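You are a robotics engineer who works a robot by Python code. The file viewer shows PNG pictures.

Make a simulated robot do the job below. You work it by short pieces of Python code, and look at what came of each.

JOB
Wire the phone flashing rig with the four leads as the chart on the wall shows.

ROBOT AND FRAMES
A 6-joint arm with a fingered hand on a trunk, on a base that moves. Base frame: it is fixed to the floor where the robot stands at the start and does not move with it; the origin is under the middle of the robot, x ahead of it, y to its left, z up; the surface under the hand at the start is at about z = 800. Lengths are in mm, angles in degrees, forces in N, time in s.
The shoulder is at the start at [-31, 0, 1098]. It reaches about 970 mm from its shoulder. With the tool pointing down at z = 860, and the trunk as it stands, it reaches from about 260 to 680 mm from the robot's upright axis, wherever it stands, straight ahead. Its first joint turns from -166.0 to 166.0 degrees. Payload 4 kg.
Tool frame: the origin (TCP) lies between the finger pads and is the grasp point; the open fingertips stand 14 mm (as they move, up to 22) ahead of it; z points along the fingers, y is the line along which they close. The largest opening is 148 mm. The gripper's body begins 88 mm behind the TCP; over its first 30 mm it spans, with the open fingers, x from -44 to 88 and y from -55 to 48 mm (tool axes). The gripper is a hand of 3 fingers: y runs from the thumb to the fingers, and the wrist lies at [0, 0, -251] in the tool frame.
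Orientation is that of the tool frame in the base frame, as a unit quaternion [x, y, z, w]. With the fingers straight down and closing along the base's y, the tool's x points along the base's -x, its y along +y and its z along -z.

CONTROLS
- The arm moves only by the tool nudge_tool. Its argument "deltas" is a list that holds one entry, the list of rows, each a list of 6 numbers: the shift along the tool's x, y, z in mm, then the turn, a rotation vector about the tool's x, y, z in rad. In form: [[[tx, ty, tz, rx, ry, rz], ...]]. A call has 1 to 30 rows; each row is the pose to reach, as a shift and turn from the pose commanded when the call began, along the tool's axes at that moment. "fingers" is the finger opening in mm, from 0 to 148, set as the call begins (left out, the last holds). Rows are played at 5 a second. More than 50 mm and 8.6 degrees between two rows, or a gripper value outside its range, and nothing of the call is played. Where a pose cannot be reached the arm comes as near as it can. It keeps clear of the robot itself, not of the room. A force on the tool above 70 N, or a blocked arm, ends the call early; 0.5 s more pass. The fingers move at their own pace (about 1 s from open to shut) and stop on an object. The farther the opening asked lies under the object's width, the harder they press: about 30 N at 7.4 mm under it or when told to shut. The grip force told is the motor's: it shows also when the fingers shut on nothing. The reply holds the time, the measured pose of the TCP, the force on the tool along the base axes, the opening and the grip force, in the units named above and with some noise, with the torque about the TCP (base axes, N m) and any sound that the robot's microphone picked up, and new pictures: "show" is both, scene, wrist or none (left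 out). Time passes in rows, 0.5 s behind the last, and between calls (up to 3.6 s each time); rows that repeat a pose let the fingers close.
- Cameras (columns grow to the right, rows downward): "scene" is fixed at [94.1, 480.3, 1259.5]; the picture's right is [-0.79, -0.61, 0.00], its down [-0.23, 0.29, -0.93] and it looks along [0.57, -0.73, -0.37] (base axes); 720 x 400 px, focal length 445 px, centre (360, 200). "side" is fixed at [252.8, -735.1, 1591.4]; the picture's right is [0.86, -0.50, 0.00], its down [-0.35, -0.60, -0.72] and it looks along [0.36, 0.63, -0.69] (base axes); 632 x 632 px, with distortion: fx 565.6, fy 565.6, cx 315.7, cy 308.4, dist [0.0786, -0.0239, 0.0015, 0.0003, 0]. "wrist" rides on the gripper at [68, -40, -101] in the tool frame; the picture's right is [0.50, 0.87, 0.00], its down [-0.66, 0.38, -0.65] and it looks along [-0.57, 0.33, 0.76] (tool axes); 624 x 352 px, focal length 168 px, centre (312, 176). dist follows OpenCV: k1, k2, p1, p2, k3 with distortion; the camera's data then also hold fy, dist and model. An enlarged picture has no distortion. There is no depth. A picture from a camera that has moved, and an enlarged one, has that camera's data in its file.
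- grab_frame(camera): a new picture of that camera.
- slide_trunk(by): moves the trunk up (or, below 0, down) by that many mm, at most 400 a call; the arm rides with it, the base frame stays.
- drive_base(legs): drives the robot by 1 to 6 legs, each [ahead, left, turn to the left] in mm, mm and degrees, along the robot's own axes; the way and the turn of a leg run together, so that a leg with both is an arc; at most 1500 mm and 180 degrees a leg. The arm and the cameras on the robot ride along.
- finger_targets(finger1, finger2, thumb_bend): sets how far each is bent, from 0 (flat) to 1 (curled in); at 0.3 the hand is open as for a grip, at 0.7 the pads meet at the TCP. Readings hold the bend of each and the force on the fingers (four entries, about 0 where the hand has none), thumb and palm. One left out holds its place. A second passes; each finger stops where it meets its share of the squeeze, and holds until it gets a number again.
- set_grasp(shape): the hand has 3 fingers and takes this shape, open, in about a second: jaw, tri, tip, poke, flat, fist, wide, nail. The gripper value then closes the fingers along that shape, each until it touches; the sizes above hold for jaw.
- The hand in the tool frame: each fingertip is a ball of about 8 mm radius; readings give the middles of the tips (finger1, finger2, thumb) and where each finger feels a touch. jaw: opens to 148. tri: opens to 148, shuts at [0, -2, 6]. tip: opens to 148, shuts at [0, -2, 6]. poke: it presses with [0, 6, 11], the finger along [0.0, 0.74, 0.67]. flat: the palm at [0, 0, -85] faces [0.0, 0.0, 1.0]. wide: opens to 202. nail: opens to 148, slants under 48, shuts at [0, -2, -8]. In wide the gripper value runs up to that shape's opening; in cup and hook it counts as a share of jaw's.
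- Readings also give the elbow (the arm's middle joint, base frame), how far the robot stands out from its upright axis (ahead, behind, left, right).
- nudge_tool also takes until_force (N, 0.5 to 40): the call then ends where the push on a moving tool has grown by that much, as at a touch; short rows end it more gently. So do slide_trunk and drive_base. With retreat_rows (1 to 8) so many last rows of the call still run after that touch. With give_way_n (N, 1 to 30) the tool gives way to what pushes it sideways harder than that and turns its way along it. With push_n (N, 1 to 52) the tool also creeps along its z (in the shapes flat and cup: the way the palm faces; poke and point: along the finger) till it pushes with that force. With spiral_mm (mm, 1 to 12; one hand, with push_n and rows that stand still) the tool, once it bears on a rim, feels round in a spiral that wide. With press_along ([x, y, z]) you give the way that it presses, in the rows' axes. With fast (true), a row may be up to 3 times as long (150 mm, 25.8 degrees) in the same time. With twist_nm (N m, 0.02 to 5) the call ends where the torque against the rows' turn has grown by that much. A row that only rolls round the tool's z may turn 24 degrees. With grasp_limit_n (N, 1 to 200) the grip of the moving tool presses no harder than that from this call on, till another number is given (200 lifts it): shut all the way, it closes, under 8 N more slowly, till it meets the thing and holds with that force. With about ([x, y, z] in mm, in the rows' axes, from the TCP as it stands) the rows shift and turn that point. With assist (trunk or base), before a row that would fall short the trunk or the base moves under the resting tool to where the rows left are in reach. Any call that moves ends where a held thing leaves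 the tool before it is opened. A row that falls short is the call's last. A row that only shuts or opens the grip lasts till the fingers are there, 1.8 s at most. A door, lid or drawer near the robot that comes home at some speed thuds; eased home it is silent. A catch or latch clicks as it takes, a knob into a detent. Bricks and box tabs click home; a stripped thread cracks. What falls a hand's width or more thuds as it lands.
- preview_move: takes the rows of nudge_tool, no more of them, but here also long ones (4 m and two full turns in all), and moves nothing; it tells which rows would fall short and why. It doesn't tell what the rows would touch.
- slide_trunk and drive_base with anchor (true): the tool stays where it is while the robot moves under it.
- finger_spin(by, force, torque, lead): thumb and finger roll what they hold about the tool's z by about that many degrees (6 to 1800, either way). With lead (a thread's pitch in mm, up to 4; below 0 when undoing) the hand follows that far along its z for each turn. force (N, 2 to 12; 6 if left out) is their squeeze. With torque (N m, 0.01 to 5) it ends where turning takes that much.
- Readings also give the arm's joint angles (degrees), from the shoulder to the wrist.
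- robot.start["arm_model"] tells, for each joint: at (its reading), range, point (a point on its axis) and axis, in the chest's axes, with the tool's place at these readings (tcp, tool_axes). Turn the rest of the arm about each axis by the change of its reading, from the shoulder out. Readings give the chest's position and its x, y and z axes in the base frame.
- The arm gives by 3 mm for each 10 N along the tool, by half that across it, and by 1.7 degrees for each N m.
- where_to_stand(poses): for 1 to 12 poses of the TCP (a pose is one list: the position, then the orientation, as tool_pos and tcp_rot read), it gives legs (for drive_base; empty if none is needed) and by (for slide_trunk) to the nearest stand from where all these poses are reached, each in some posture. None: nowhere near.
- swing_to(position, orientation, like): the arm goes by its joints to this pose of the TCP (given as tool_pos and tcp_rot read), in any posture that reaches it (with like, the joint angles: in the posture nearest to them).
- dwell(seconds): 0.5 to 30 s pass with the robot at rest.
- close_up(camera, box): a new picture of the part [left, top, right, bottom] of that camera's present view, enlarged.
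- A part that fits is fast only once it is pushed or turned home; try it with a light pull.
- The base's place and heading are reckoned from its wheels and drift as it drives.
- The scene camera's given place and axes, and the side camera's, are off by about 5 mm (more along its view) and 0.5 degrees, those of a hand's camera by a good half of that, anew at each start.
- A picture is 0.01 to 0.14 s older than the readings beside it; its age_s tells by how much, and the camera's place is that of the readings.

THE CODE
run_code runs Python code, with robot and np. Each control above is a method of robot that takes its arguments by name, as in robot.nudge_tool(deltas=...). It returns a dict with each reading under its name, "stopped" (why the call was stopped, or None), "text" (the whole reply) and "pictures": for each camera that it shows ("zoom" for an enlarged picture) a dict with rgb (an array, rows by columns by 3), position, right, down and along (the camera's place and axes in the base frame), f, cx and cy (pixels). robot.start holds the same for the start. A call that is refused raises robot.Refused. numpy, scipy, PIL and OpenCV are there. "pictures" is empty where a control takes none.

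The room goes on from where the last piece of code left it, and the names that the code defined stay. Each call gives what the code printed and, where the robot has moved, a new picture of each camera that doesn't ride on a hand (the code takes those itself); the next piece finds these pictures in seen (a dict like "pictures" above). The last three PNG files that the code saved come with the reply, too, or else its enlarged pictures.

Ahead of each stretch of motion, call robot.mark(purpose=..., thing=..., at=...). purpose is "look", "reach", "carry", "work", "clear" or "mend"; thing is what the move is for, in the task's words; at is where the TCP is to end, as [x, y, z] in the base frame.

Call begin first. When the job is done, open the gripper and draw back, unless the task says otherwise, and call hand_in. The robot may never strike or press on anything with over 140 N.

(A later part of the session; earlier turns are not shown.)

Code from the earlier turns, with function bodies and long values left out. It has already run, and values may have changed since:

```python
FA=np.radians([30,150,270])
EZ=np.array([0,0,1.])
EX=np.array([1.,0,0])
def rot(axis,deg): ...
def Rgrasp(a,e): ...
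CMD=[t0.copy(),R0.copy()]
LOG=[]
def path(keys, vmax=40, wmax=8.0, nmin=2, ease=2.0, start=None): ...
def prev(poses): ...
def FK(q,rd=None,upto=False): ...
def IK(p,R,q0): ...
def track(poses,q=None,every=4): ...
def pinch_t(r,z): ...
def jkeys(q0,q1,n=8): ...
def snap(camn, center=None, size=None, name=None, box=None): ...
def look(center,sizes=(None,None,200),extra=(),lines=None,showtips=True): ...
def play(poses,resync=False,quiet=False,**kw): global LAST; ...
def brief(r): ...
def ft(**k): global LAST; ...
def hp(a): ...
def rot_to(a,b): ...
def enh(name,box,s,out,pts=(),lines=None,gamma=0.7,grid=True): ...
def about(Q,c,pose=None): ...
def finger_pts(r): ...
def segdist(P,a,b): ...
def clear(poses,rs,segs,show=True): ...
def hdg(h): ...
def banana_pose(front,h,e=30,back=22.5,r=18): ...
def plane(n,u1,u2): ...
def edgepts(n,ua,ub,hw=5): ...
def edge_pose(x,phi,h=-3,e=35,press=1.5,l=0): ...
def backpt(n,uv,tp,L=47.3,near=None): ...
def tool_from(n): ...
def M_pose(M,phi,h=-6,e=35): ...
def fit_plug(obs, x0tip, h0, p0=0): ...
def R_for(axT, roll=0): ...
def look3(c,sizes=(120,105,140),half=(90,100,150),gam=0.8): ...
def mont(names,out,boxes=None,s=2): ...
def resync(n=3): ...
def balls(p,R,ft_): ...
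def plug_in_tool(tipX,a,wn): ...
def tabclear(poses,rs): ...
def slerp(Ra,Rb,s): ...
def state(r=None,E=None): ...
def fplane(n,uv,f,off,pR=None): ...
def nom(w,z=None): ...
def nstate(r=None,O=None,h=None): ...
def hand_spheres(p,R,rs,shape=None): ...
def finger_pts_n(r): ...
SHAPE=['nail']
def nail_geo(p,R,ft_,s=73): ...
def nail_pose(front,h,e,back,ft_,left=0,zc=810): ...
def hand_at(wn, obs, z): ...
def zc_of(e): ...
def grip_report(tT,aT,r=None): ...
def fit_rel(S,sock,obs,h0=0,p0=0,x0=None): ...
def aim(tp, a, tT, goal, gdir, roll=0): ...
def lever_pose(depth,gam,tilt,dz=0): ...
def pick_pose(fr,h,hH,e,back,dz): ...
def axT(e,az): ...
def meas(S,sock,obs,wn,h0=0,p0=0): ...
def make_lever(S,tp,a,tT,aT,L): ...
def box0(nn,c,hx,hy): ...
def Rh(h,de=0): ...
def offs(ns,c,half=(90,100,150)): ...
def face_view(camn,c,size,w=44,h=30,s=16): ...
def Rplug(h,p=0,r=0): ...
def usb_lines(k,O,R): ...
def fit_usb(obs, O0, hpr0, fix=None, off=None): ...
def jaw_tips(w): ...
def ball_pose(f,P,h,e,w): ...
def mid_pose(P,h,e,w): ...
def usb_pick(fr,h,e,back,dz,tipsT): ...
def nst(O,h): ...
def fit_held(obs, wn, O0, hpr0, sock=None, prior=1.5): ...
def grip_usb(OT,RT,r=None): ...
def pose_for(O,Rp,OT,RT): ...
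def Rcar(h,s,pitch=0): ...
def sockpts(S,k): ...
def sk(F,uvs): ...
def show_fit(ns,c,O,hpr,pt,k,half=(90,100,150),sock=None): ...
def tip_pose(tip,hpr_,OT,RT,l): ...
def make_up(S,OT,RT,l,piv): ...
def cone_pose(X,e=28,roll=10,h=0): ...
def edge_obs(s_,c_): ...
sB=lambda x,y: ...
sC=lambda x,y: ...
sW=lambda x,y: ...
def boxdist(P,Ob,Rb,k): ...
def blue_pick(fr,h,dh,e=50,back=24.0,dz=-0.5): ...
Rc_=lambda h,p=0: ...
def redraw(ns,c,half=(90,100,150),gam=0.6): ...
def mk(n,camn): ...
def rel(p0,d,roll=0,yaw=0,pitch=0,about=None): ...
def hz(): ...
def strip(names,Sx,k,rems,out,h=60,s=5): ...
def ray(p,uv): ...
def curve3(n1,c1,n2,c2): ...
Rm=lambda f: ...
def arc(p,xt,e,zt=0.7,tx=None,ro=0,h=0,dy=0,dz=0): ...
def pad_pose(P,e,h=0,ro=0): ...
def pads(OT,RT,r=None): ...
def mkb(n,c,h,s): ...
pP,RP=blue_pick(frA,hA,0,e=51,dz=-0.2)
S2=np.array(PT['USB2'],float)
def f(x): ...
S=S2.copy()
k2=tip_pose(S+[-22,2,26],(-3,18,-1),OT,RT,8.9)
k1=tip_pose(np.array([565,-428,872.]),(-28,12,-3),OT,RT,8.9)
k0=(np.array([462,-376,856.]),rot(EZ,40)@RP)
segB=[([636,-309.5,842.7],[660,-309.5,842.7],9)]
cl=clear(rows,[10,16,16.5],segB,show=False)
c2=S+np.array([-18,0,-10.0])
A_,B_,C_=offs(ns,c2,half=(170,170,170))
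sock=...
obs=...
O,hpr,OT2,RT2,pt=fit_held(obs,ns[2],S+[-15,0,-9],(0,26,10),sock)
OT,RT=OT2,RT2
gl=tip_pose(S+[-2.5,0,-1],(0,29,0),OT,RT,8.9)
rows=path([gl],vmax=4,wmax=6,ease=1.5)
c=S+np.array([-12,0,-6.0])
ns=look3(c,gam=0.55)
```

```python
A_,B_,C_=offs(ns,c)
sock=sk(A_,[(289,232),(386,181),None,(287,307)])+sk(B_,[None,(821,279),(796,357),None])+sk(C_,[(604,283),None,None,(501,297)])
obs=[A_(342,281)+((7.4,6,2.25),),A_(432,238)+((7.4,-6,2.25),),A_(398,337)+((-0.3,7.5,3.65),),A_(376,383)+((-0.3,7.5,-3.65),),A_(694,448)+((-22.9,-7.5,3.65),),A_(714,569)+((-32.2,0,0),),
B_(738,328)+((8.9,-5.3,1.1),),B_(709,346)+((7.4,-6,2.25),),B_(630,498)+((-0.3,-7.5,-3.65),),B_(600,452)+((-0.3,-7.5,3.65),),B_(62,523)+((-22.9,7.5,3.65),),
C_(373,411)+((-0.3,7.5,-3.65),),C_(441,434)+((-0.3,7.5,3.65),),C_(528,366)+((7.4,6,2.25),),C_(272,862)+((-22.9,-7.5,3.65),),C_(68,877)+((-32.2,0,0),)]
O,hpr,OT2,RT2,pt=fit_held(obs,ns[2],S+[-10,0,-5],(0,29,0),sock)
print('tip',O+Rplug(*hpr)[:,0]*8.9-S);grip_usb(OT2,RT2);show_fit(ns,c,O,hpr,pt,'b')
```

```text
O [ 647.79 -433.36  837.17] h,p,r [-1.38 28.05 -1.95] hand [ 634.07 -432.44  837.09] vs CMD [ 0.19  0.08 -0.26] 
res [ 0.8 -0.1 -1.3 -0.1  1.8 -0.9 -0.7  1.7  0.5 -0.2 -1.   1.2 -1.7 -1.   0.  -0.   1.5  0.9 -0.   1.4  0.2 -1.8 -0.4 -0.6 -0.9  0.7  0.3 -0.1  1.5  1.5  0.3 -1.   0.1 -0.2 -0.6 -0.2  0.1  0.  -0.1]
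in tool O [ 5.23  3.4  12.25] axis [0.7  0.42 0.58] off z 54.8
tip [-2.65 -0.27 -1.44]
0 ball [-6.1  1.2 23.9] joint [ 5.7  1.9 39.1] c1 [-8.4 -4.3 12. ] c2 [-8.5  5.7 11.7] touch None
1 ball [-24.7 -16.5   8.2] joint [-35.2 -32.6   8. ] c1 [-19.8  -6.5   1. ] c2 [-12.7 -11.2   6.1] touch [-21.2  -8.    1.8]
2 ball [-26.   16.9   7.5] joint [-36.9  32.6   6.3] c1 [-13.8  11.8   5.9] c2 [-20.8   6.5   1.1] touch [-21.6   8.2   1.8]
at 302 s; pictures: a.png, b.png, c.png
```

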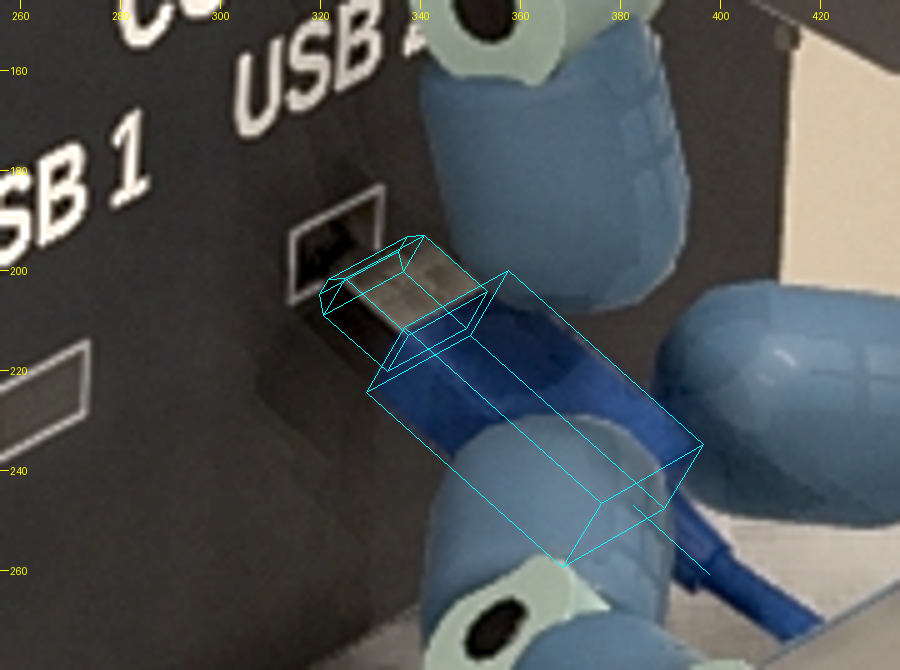

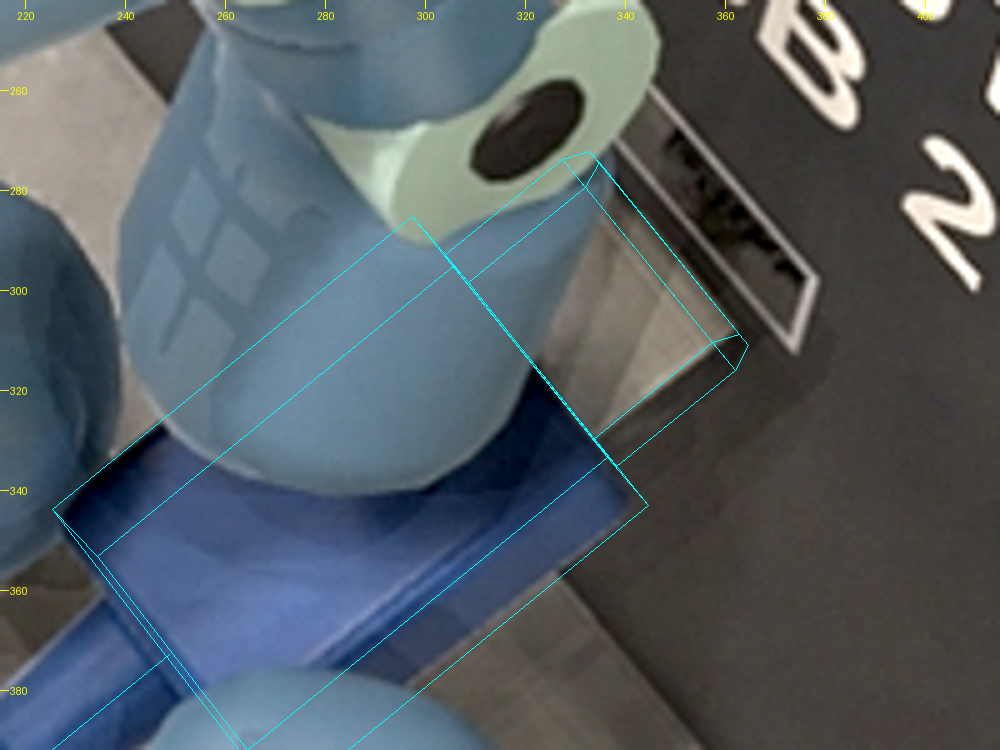

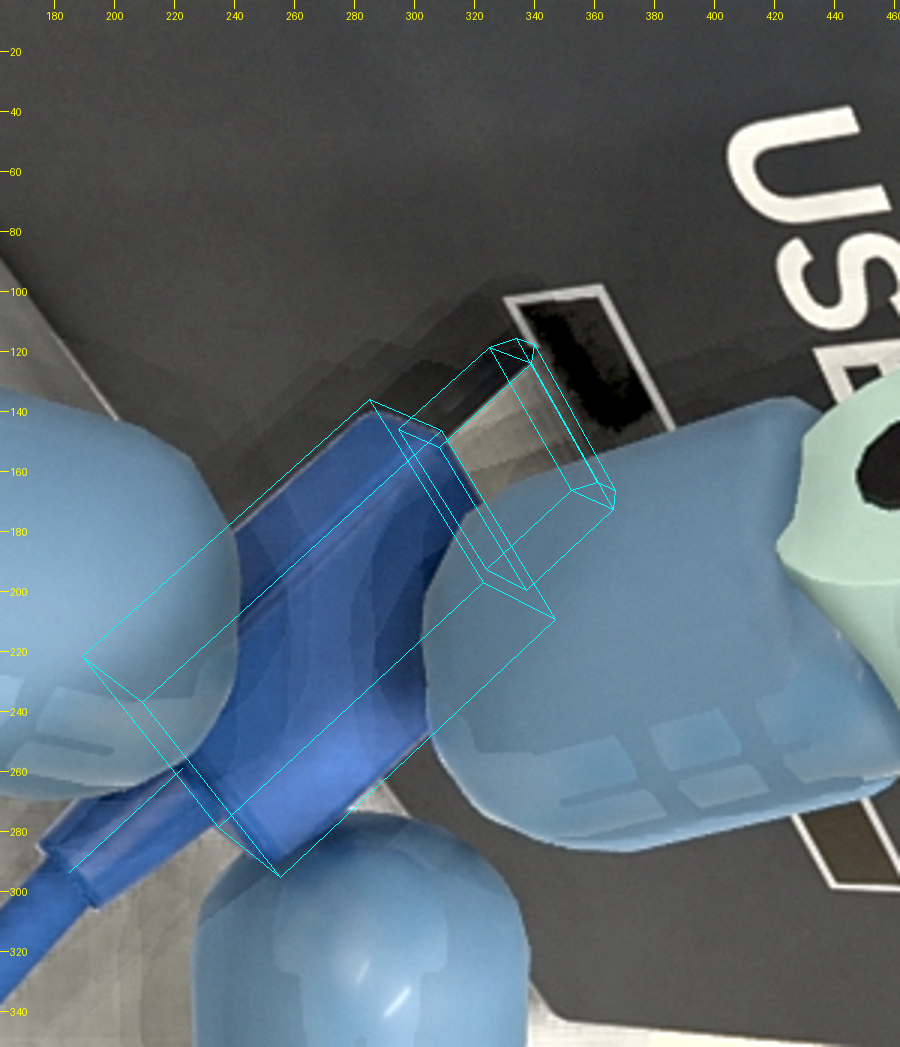

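```python
OT,RT=OT2,RT2;CMD[0]=pt.copy()
rows=[tip_pose(S+d,(0,29,ro),OT,RT,8.9) for d,ro in [([-1.3,0,-0.6],0.5),([-0.1,0,0.1],1),([0.9,0,0.6],1.5),([1.7,0,1.0],2),([2.3,0,1.2],2.5)]]
r=play(rows,until_force=2.5)
ns=look3(c,gam=0.55)
```

```text
t 303.7 stopped None pos [ 639.3 -430.9  838.8] err [ 0.23  2.29 -0.6 ] angerr 0.69 F [-1.6, -0.7, 0.1] T [0.02, 0.03, 0.0] w 16.0 ff 2.9 [0.0, 3.9, 0.1, 0.1, 3.5, 0.0] bend [0.73, 0.71, 0.58] tips [[10.8, 6.1, -10.0], [-14.9, 8.2, -7.6], [-0.4, -16.8, -8.4]] q [26.0, 47.7, 0.0, 111.3, -32.6, -54.2, 71.4]
  extra {'touch': [None, [-13.6, 0.9, 0.9], [-4.4, -12.1, -1.1]]}
['scene446', 'side447', 'wrist448'] [ 640.41 -434.37  839.35]
at 304 s; pictures: scene, side, a.png, b.png, c.png
```

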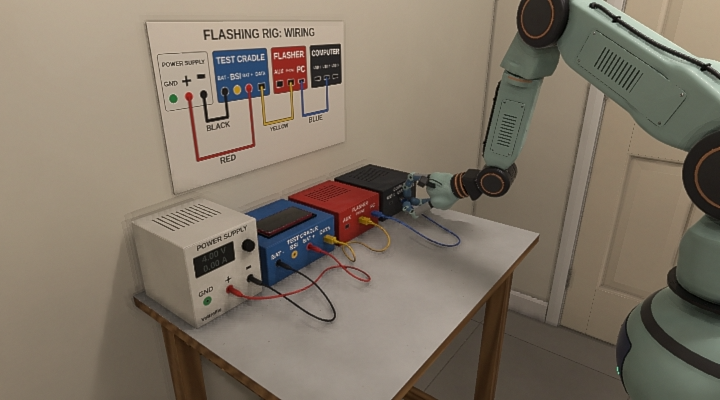

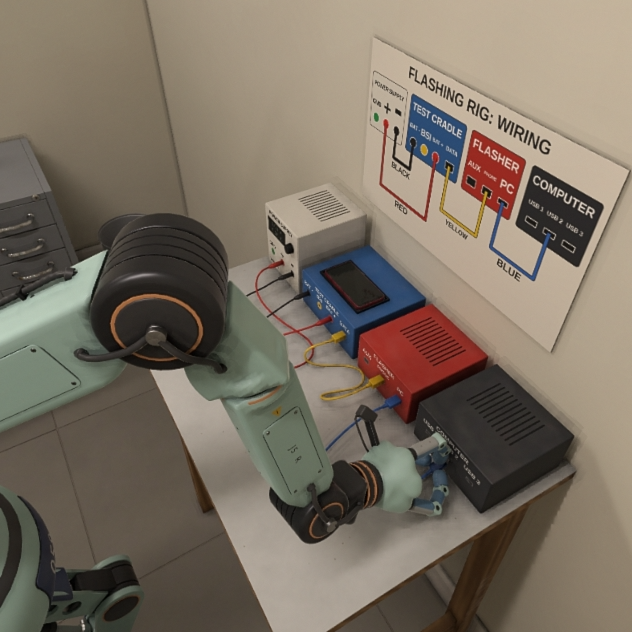

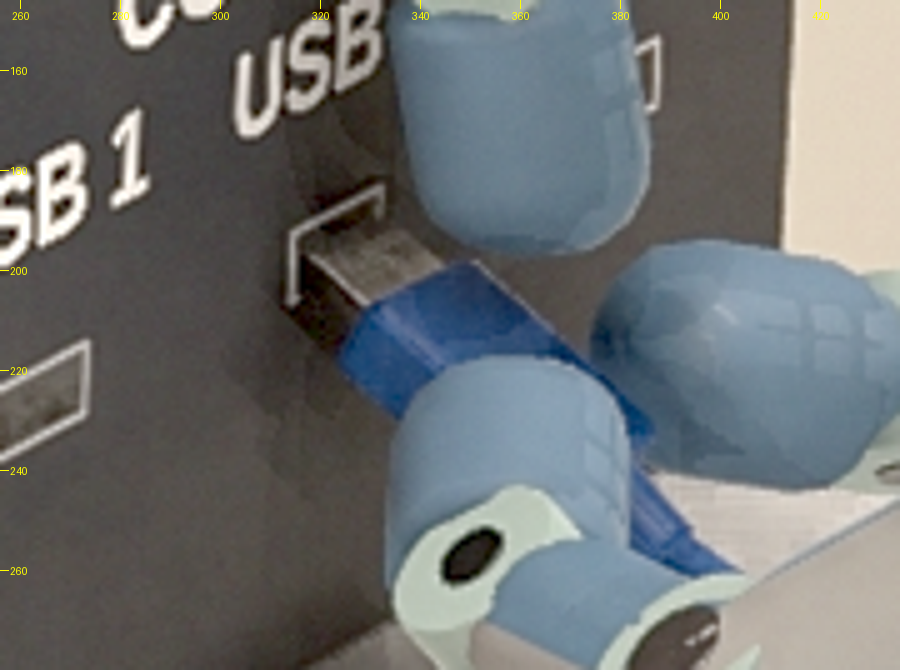

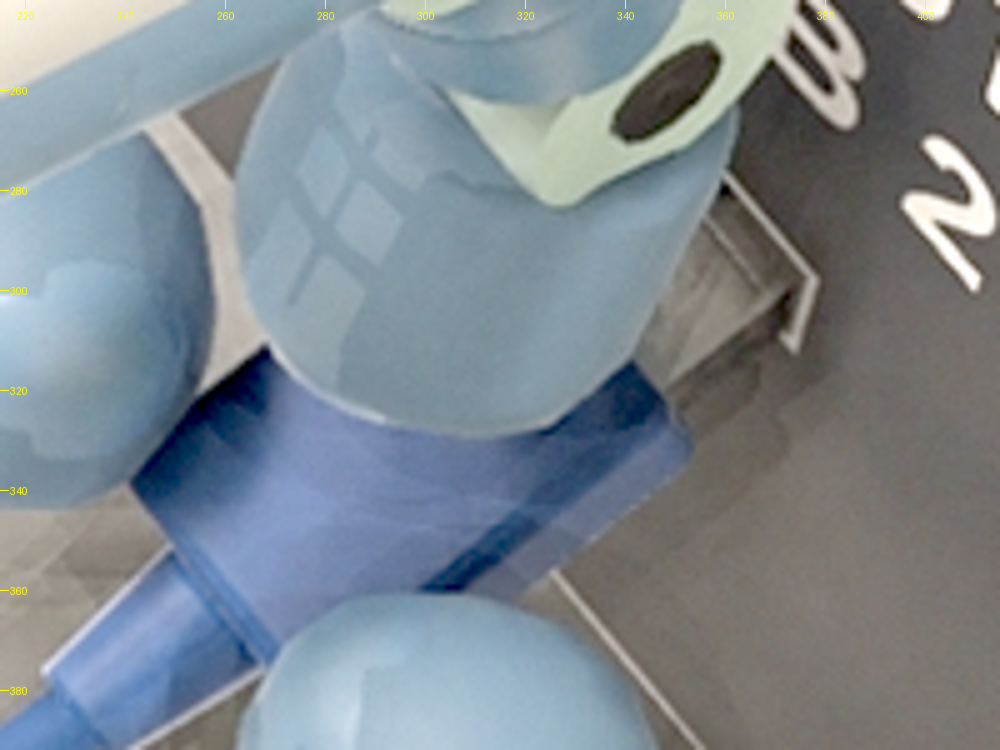

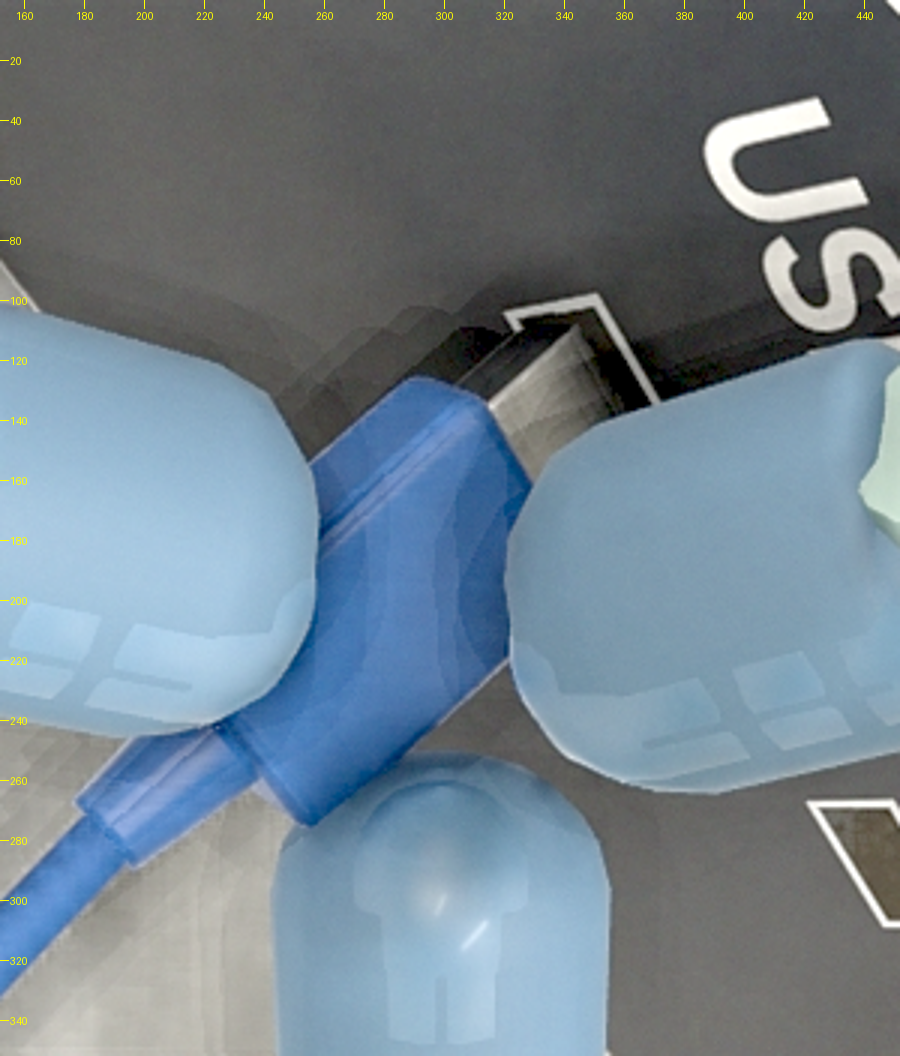

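```python
A_,B_,C_=offs(ns,c)
sock=sk(A_,[(289,232),(386,181),None,(287,307)])+sk(B_,[None,(821,279),(796,357),None])+sk(C_,[(600,292),None,None,(502,313)])
obs=[A_(311,259)+((7.4,6,2.25),),A_(401,226)+((7.4,-6,2.25),),A_(366,311)+((-0.3,7.5,3.65),),A_(339,360)+((-0.3,7.5,-3.65),),A_(474,260)+((-0.3,-7.5,3.65),),A_(655,428)+((-22.9,-7.5,3.65),),
B_(791,288)+((8.9,-5.3,1.1),),B_(763,306)+((7.4,-6,2.25),),B_(695,453)+((-0.3,-7.5,-3.65),),B_(668,410)+((-0.3,-7.5,3.65),),B_(131,484)+((-22.9,7.5,3.65),),
C_(415,377)+((-0.3,7.5,-3.65),),C_(482,399)+((-0.3,7.5,3.65),),C_(563,340)+((7.4,6,2.25),),C_(578,324)+((8.9,5.3,1.1),),C_(311,826)+((-22.9,-7.5,3.65),),C_(105,835)+((-32.2,0,0),)]
O,hpr,OT2,RT2,pt=fit_held(obs,ns[2],S+[-7,0,-4],(0,29,0),sock)
Rp=Rplug(*hpr);grip_usb(OT2,RT2)
for P in [(8.9,0,1.1),(8.9,0,-1.1),(7.4,6,-2.25),(7.4,-6,-2.25),(7.4,6,2.25),(7.4,-6,2.25),(-32.2,0,0)]: print(P,O+Rp@np.array(P)-S)
n=snap('scene',[560,-400,815],150);enh(n,(0,0,720,400),2,'a.png',gamma=0.7)
n=snap('wrist');enh(n,(0,0,624,352),2,'b.png',gamma=0.7)
```

```text
O [ 651.44 -433.38  838.16] h,p,r [-1.19 29.51  0.11] hand [ 639.01 -432.73  840.79] vs CMD [-0.05  0.46  1.39] 
res [ 0.5 -0.3 -2.  -1.6  1.8 -0.2 -0.4  1.8 -0.6  0.   0.6  1.  -0.2 -1.6  1.4 -0.4  0.9  0.8 -1.   2.  -1.  -1.4 -0.4  0.2 -2.1  1.   1.  -1.   0.6  0.3  1.   1.1  0.1 -1.   0.1  0.1 -0.1 -0.5 -0.
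  0.2  0.6]
in tool O [ 2.2   2.27 12.32] axis [0.7  0.44 0.57] off z 55.3
0 ball [-3.3  0.4 25.9] joint [ 8.6  0.6 41. ] c1 [-5.6 -4.4 13.8] c2 [-6.   5.5 13.9] touch None
1 ball [-22.1 -16.9   9.3] joint [-32.3 -33.2   8.4] c1 [-17.5  -6.4   2.5] c2 [-10.2 -11.3   7.4] touch [-18.1  -7.3   1.1]
2 ball [-23.6  16.6  10.5] joint [-34.9  32.1  10.2] c1 [-11.4  11.8   8.5] c2 [-18.4   6.6   3.5] touch [-18.5   8.5   3.8]
(8.9, 0, 1.1) [ 0.35 -0.25  0.7 ]
(8.9, 0, -1.1) [ 1.43 -0.27 -1.21]
(7.4, 6, -2.25) [ 0.81  5.75 -2.94]
(7.4, -6, -2.25) [ 0.57 -6.25 -2.96]
(7.4, 6, 2.25) [-1.41  5.79  0.98]
(7.4, -6, 2.25) [-1.65 -6.21  0.96]
(-32.2, 0, 0) [-34.87   0.49 -20.5 ]
at 304 s; pictures: a.png, b.png
```

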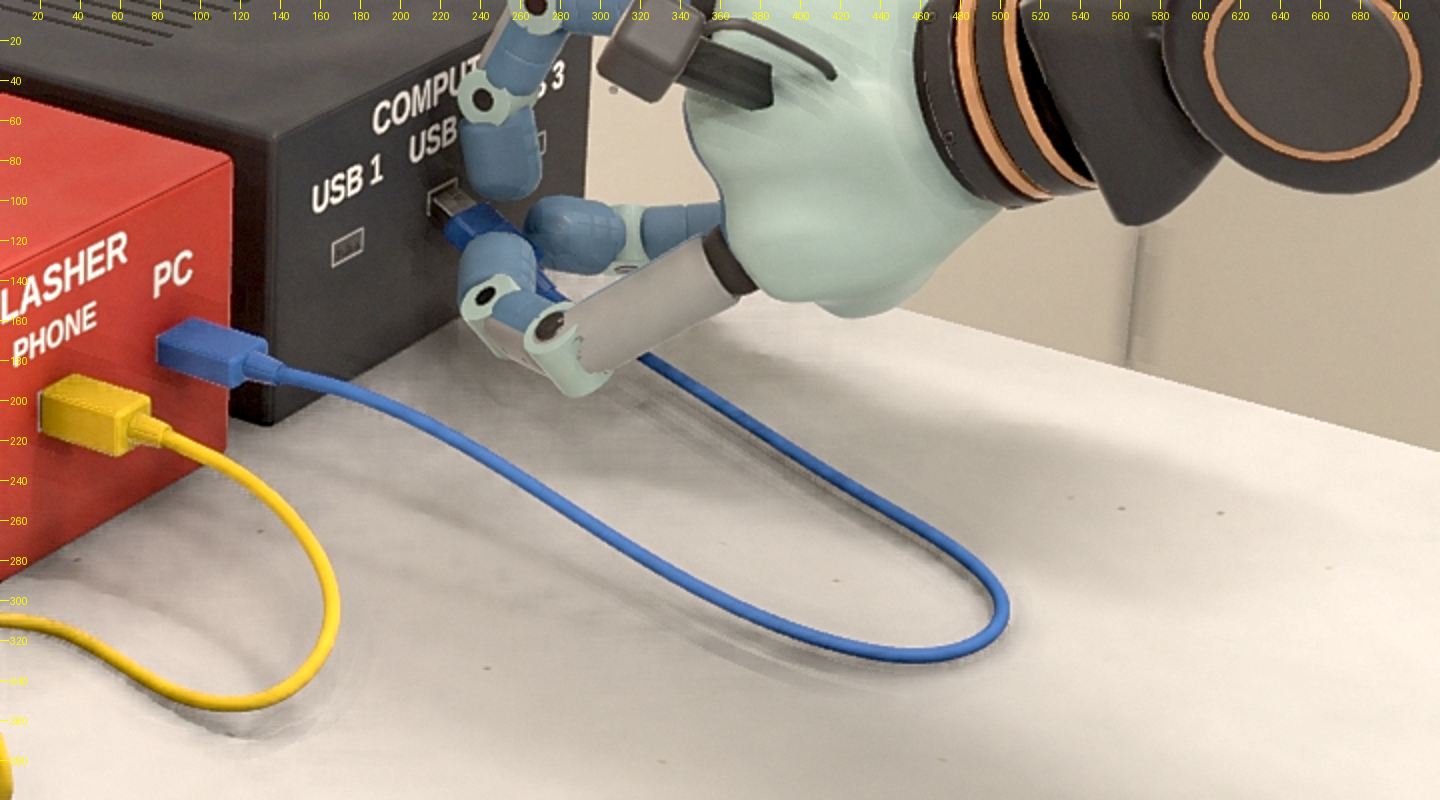

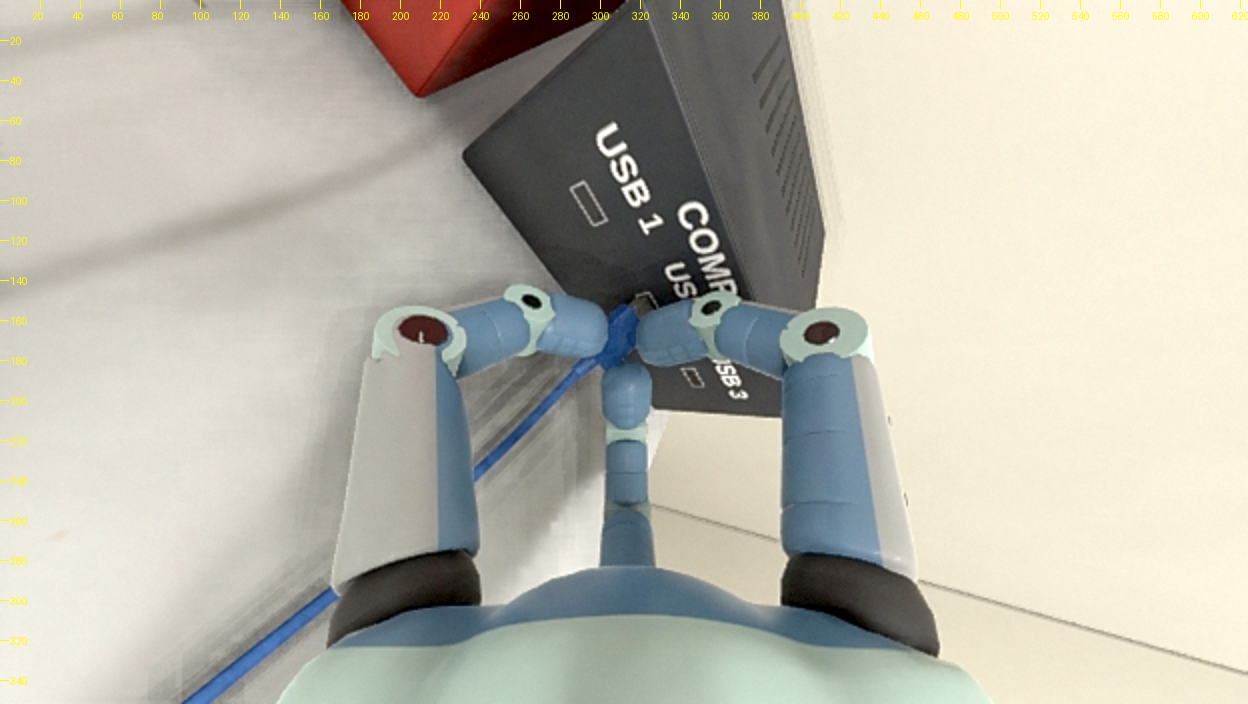

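```python
CMD[0]=CMD[0]+np.array([0,0.3,0.5])
robot.mark(purpose='reach',thing='blue plug in the mouth of USB 2: change to a pad grip for the push',at=list(CMD[0]))
r=play([(CMD[0].copy(),CMD[1].copy())],fingers=23,grasp_limit_n=200)
c2=S+np.array([-18,0,-14.0])
ns=look3(c2,sizes=(120,105,200),half=(170,170,170),gam=0.6)
```

```text
t 305.0 stopped None pos [ 641.5 -431.3  838.6] err [ 2.43  1.59 -1.3 ] angerr 0.48 F [0.5, 0.0, 0.9] T [0.01, -0.01, 0.03] w 22.4 ff 0.2 [0.0, 0.0, 0.0, 0.0, 0.1, 0.1] bend [0.7, 0.69, 0.57] tips [[15.8, 9.1, -9.6], [-17.1, 9.5, -7.2], [-0.3, -18.2, -8.4]] q [26.0, 47.7, 0.0, 111.2, -32.6, -54.2, 71.4]
  extra {'mean force': [0.02, 0.04, -0.26]}
['scene451', 'side452', 'wrist453'] [ 640.73 -434.38  839.37]
at 305 s; pictures: scene, side, a.png, b.png, c.png
```

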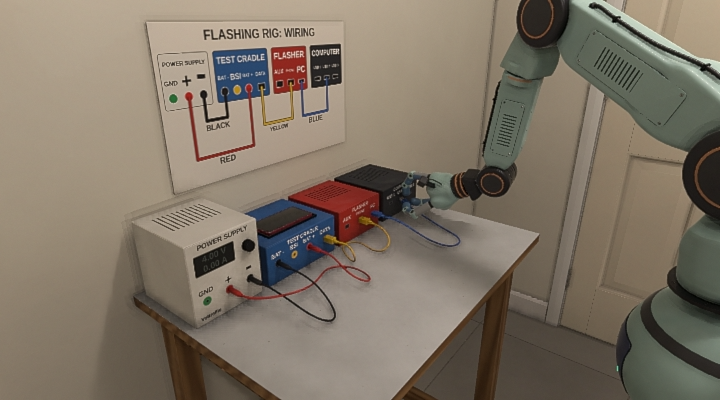

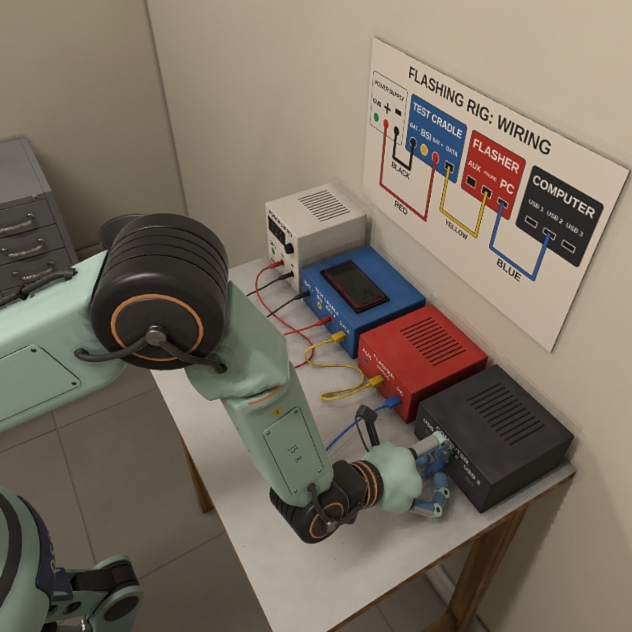

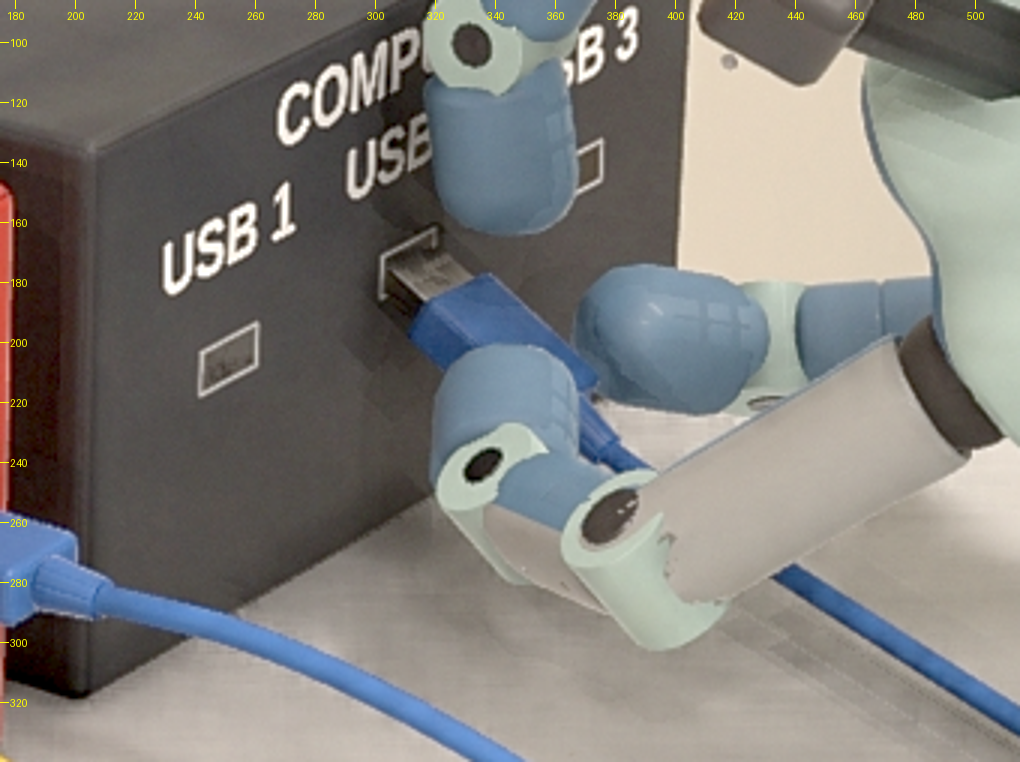

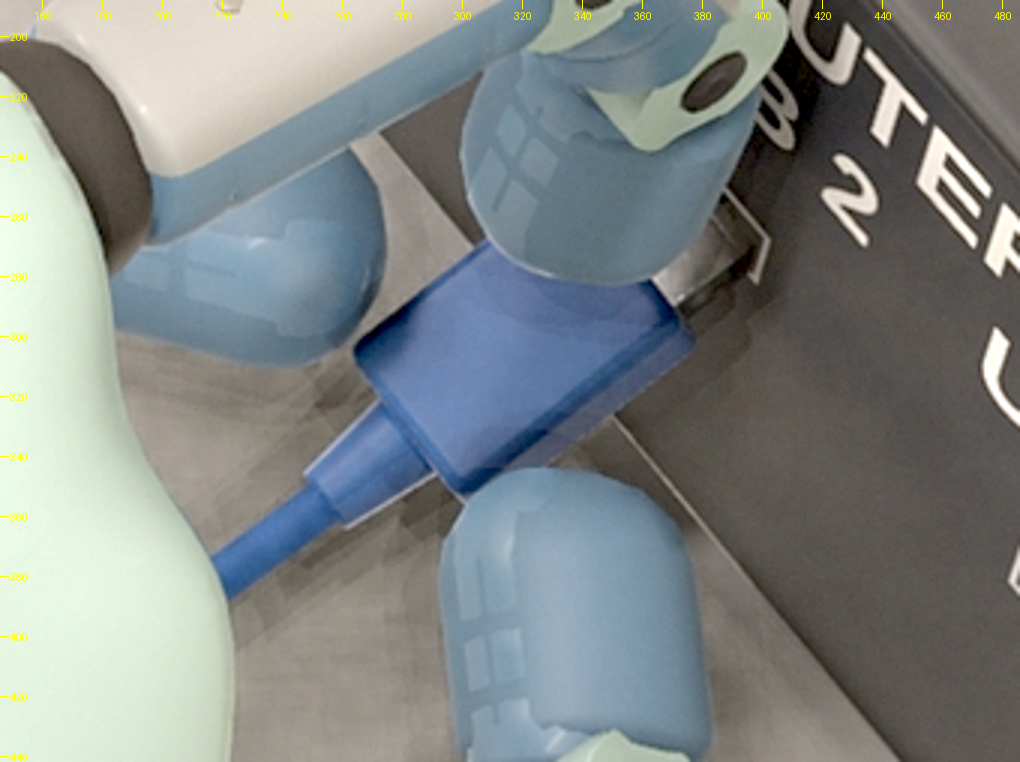

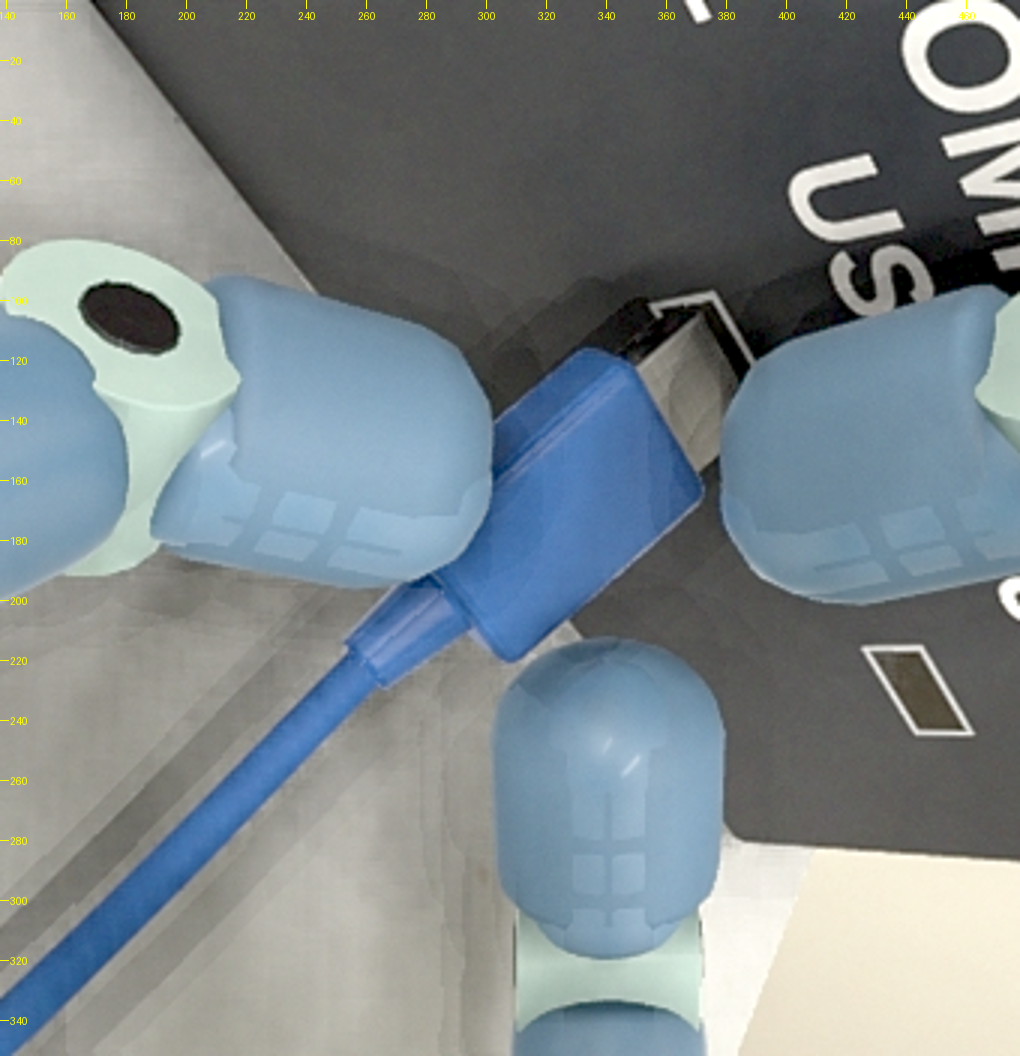

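```python
A_,B_,C_=offs(ns,c2,half=(170,170,170))
sock=sk(A_,[(379,258),(438,227),None,(378,302)])+sk(B_,[None,(771,240),(756,285),None])+sk(C_,[(714,291),None,None,(649,303)])
obs=[A_(409,335)+((-0.3,7.5,-3.65),),A_(491,274)+((-0.3,-7.5,3.65),),A_(599,382)+((-22.9,-7.5,3.65),),A_(610,452)+((-32.2,0,0),),A_(425,303)+((-0.3,7.5,3.65),),
B_(697,342)+((-0.3,-7.5,-3.65),),B_(353,352)+((-22.9,7.5,3.65),),B_(461,492)+((-22.9,-7.5,3.65),),B_(325,500)+((-32.2,0,0),),
C_(586,348)+((-0.3,7.5,-3.65),),C_(632,363)+((-0.3,7.5,3.65),),C_(704,493)+((-0.3,-7.5,3.65),),C_(511,663)+((-22.9,-7.5,3.65),),C_(363,665)+((-32.2,0,0),),C_(690,322)+((7.4,6,2.25),)]
O,hpr,OT2,RT2,pt=fit_held(obs,ns[2],S+[-7,0,-4],(0,29,0),sock)
OL,RL=O.copy(),Rplug(*hpr);print('tip',OL+RL[:,0]*8.9-S);grip_usb(OT2,RT2)
CMD[0]=pt.copy()
def pad_pose(P,e,h=0,ro=0):
    R=rot(EX,ro)@Rgrasp(hdg(h),e);u=np.array([np.cos(FA[0]),np.sin(FA[0]),0])
    return np.array(P,float)-R@(-7.5*u+5.5*EZ),R
Pp=OL+RL@np.array([-18.5,0,-0.5]);g=pad_pose(Pp,15,hpr[0]-1,0);print(g[0]-S)
stage=(np.array([603,S[1],874.]),Rgrasp(hdg(-1),21))
rows=path([(CMD[0]+[-8,0,11],CMD[1].copy()),stage],vmax=18,wmax=5)
SHAPE[0]='jaw';print(clear([stage],[82]*3,segB+[([627,-309.5,842],[520,-330,805],2)],show=False))
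z=g[1][:,2]
rows2=path([(g[0]-z*16+[0,0,5],Rgrasp(hdg(hpr[0]-1),16.5)),(g[0]-z*6,g[1])],vmax=14,wmax=4,start=stage)
print(len(rows),len(rows2),clear(rows2+[g],[19.5]*3,segB,show=False).min(0));track(rows+rows2,every=4);SHAPE[0]='nail'
```

```text
O [ 651.46 -433.17  838.3 ] h,p,r [-2.42 28.69  2.02] hand [ 639.53 -432.97  840.76] vs CMD [ 0.46 -0.08  0.86] 
res [-0.6  1.2 -0.9  0.4  0.5 -1.1 -1.1  0.7  1.7 -0.3 -0.7  0.7 -0.8 -1.1 -0.2  0.4  1.2  0.1 -0.2 -0.2 -0.8  0.6  0.2  0.5  0.4  0.4  0.6 -0.4  1.  -0.7  0.3 -0.3 -1.1  0.2  0.2 -0.   0.4]
in tool O [ 2.36  1.84 11.81] axis [0.68 0.45 0.58] off z 54.6
tip [ 0.96 -0.22 -0.23]
0 ball [ 1.7  0.7 28.5] joint [13.4  1.4 43.7] c1 [-0.4 -4.5 16.5] c2 [-0.9  5.5 16.4] touch None
1 ball [-22.2 -19.8   7.9] joint [-32.1 -36.3   7.3] c1 [-17.7  -9.4   1. ] c2 [-10.4 -14.    6.1] touch None
2 ball [-24.3  17.1   9.1] joint [-35.8  32.5   8.2] c1 [-11.9  12.6   7.3] c2 [-18.7   7.2   2.3] touch None
[-26.18   1.01  -5.15]
[[51.93 36.19 58.83 26.3 ]]
5 6 [73.41 10.01 12.64]
0 [ 637.28 -432.97  844.27] [ 26.43  47.13   0.   111.97 -32.78 -54.94  71.47] 0.0
4 [ 603.   -433.28  874.  ] [ 28.17  43.82   0.   120.5  -30.03 -64.09  68.08] 0.0
8 [ 617.72 -431.36  845.65] [ 25.71  51.14   0.   116.72 -23.72 -71.39  65.39] 0.0
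10 [ 626.33 -431.93  839.2 ] [ 25.26  53.13   0.   114.52 -23.15 -72.45  65.35] 0.0
at 305 s; pictures: none, as the robot has not moved
```

```python
rows=path([(CMD[0]+[-8,-1.3,11],CMD[1].copy()),stage],vmax=18,wmax=5)
robot.mark(purpose='reach',thing='blue plug in the mouth of USB 2: pad grip for the push',at=list(g[0]))
r=play(rows)
r=robot.set_grasp(shape='jaw');LAST=r;LOG.append(r);SHAPE[0]='jaw'
r=play([(CMD[0]+[0.5,0,-0.5],CMD[1].copy())]+rows2,fingers=24,until_force=4)
ns=look3(c2,sizes=(120,105,200),half=(170,170,170),gam=0.6)
```

```text
t 306.4 stopped None pos [ 600.7 -432.1  872.5] err [-2.3   1.18 -1.5 ] angerr 0.66 F [0.0, 0.1, -0.2] T [0.0, 0.01, 0.02] w 22.4 ff 0.0 [0.1, 0.1, 0.0, 0.1, 0.0, 0.0] bend [0.7, 0.69, 0.57] tips [[16.9, 9.8, -8.0], [-17.1, 9.5, -7.2], [-0.3, -18.2, -8.4]] q [27.9, 43.5, 0.0, 120.8, -29.6, -63.4, 67.9]
t 312.1 stopped None pos [ 626.3 -430.   840. ] err [-0.03  1.93  0.8 ] angerr 0.74 F [0.0, 0.5, 0.0] T [-0.02, 0.03, -0.02] w 23.0 ff 0.0 [0.0, 0.0, 0.0, 0.0, 0.0, 0.0] bend [0.64, 0.64, 0.64] tips [[17.1, 10.2, 5.9], [-16.4, 9.6, 5.9], [0.1, -19.5, 5.7]] q [25.0, 52.8, 0.0, 114.7, -22.9, -71.6, 65.4]
['scene454', 'side455', 'wrist456'] [ 626.47 -430.97  839.  ]
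at 312 s; pictures: scene, side, a.png, b.png, c.png
```

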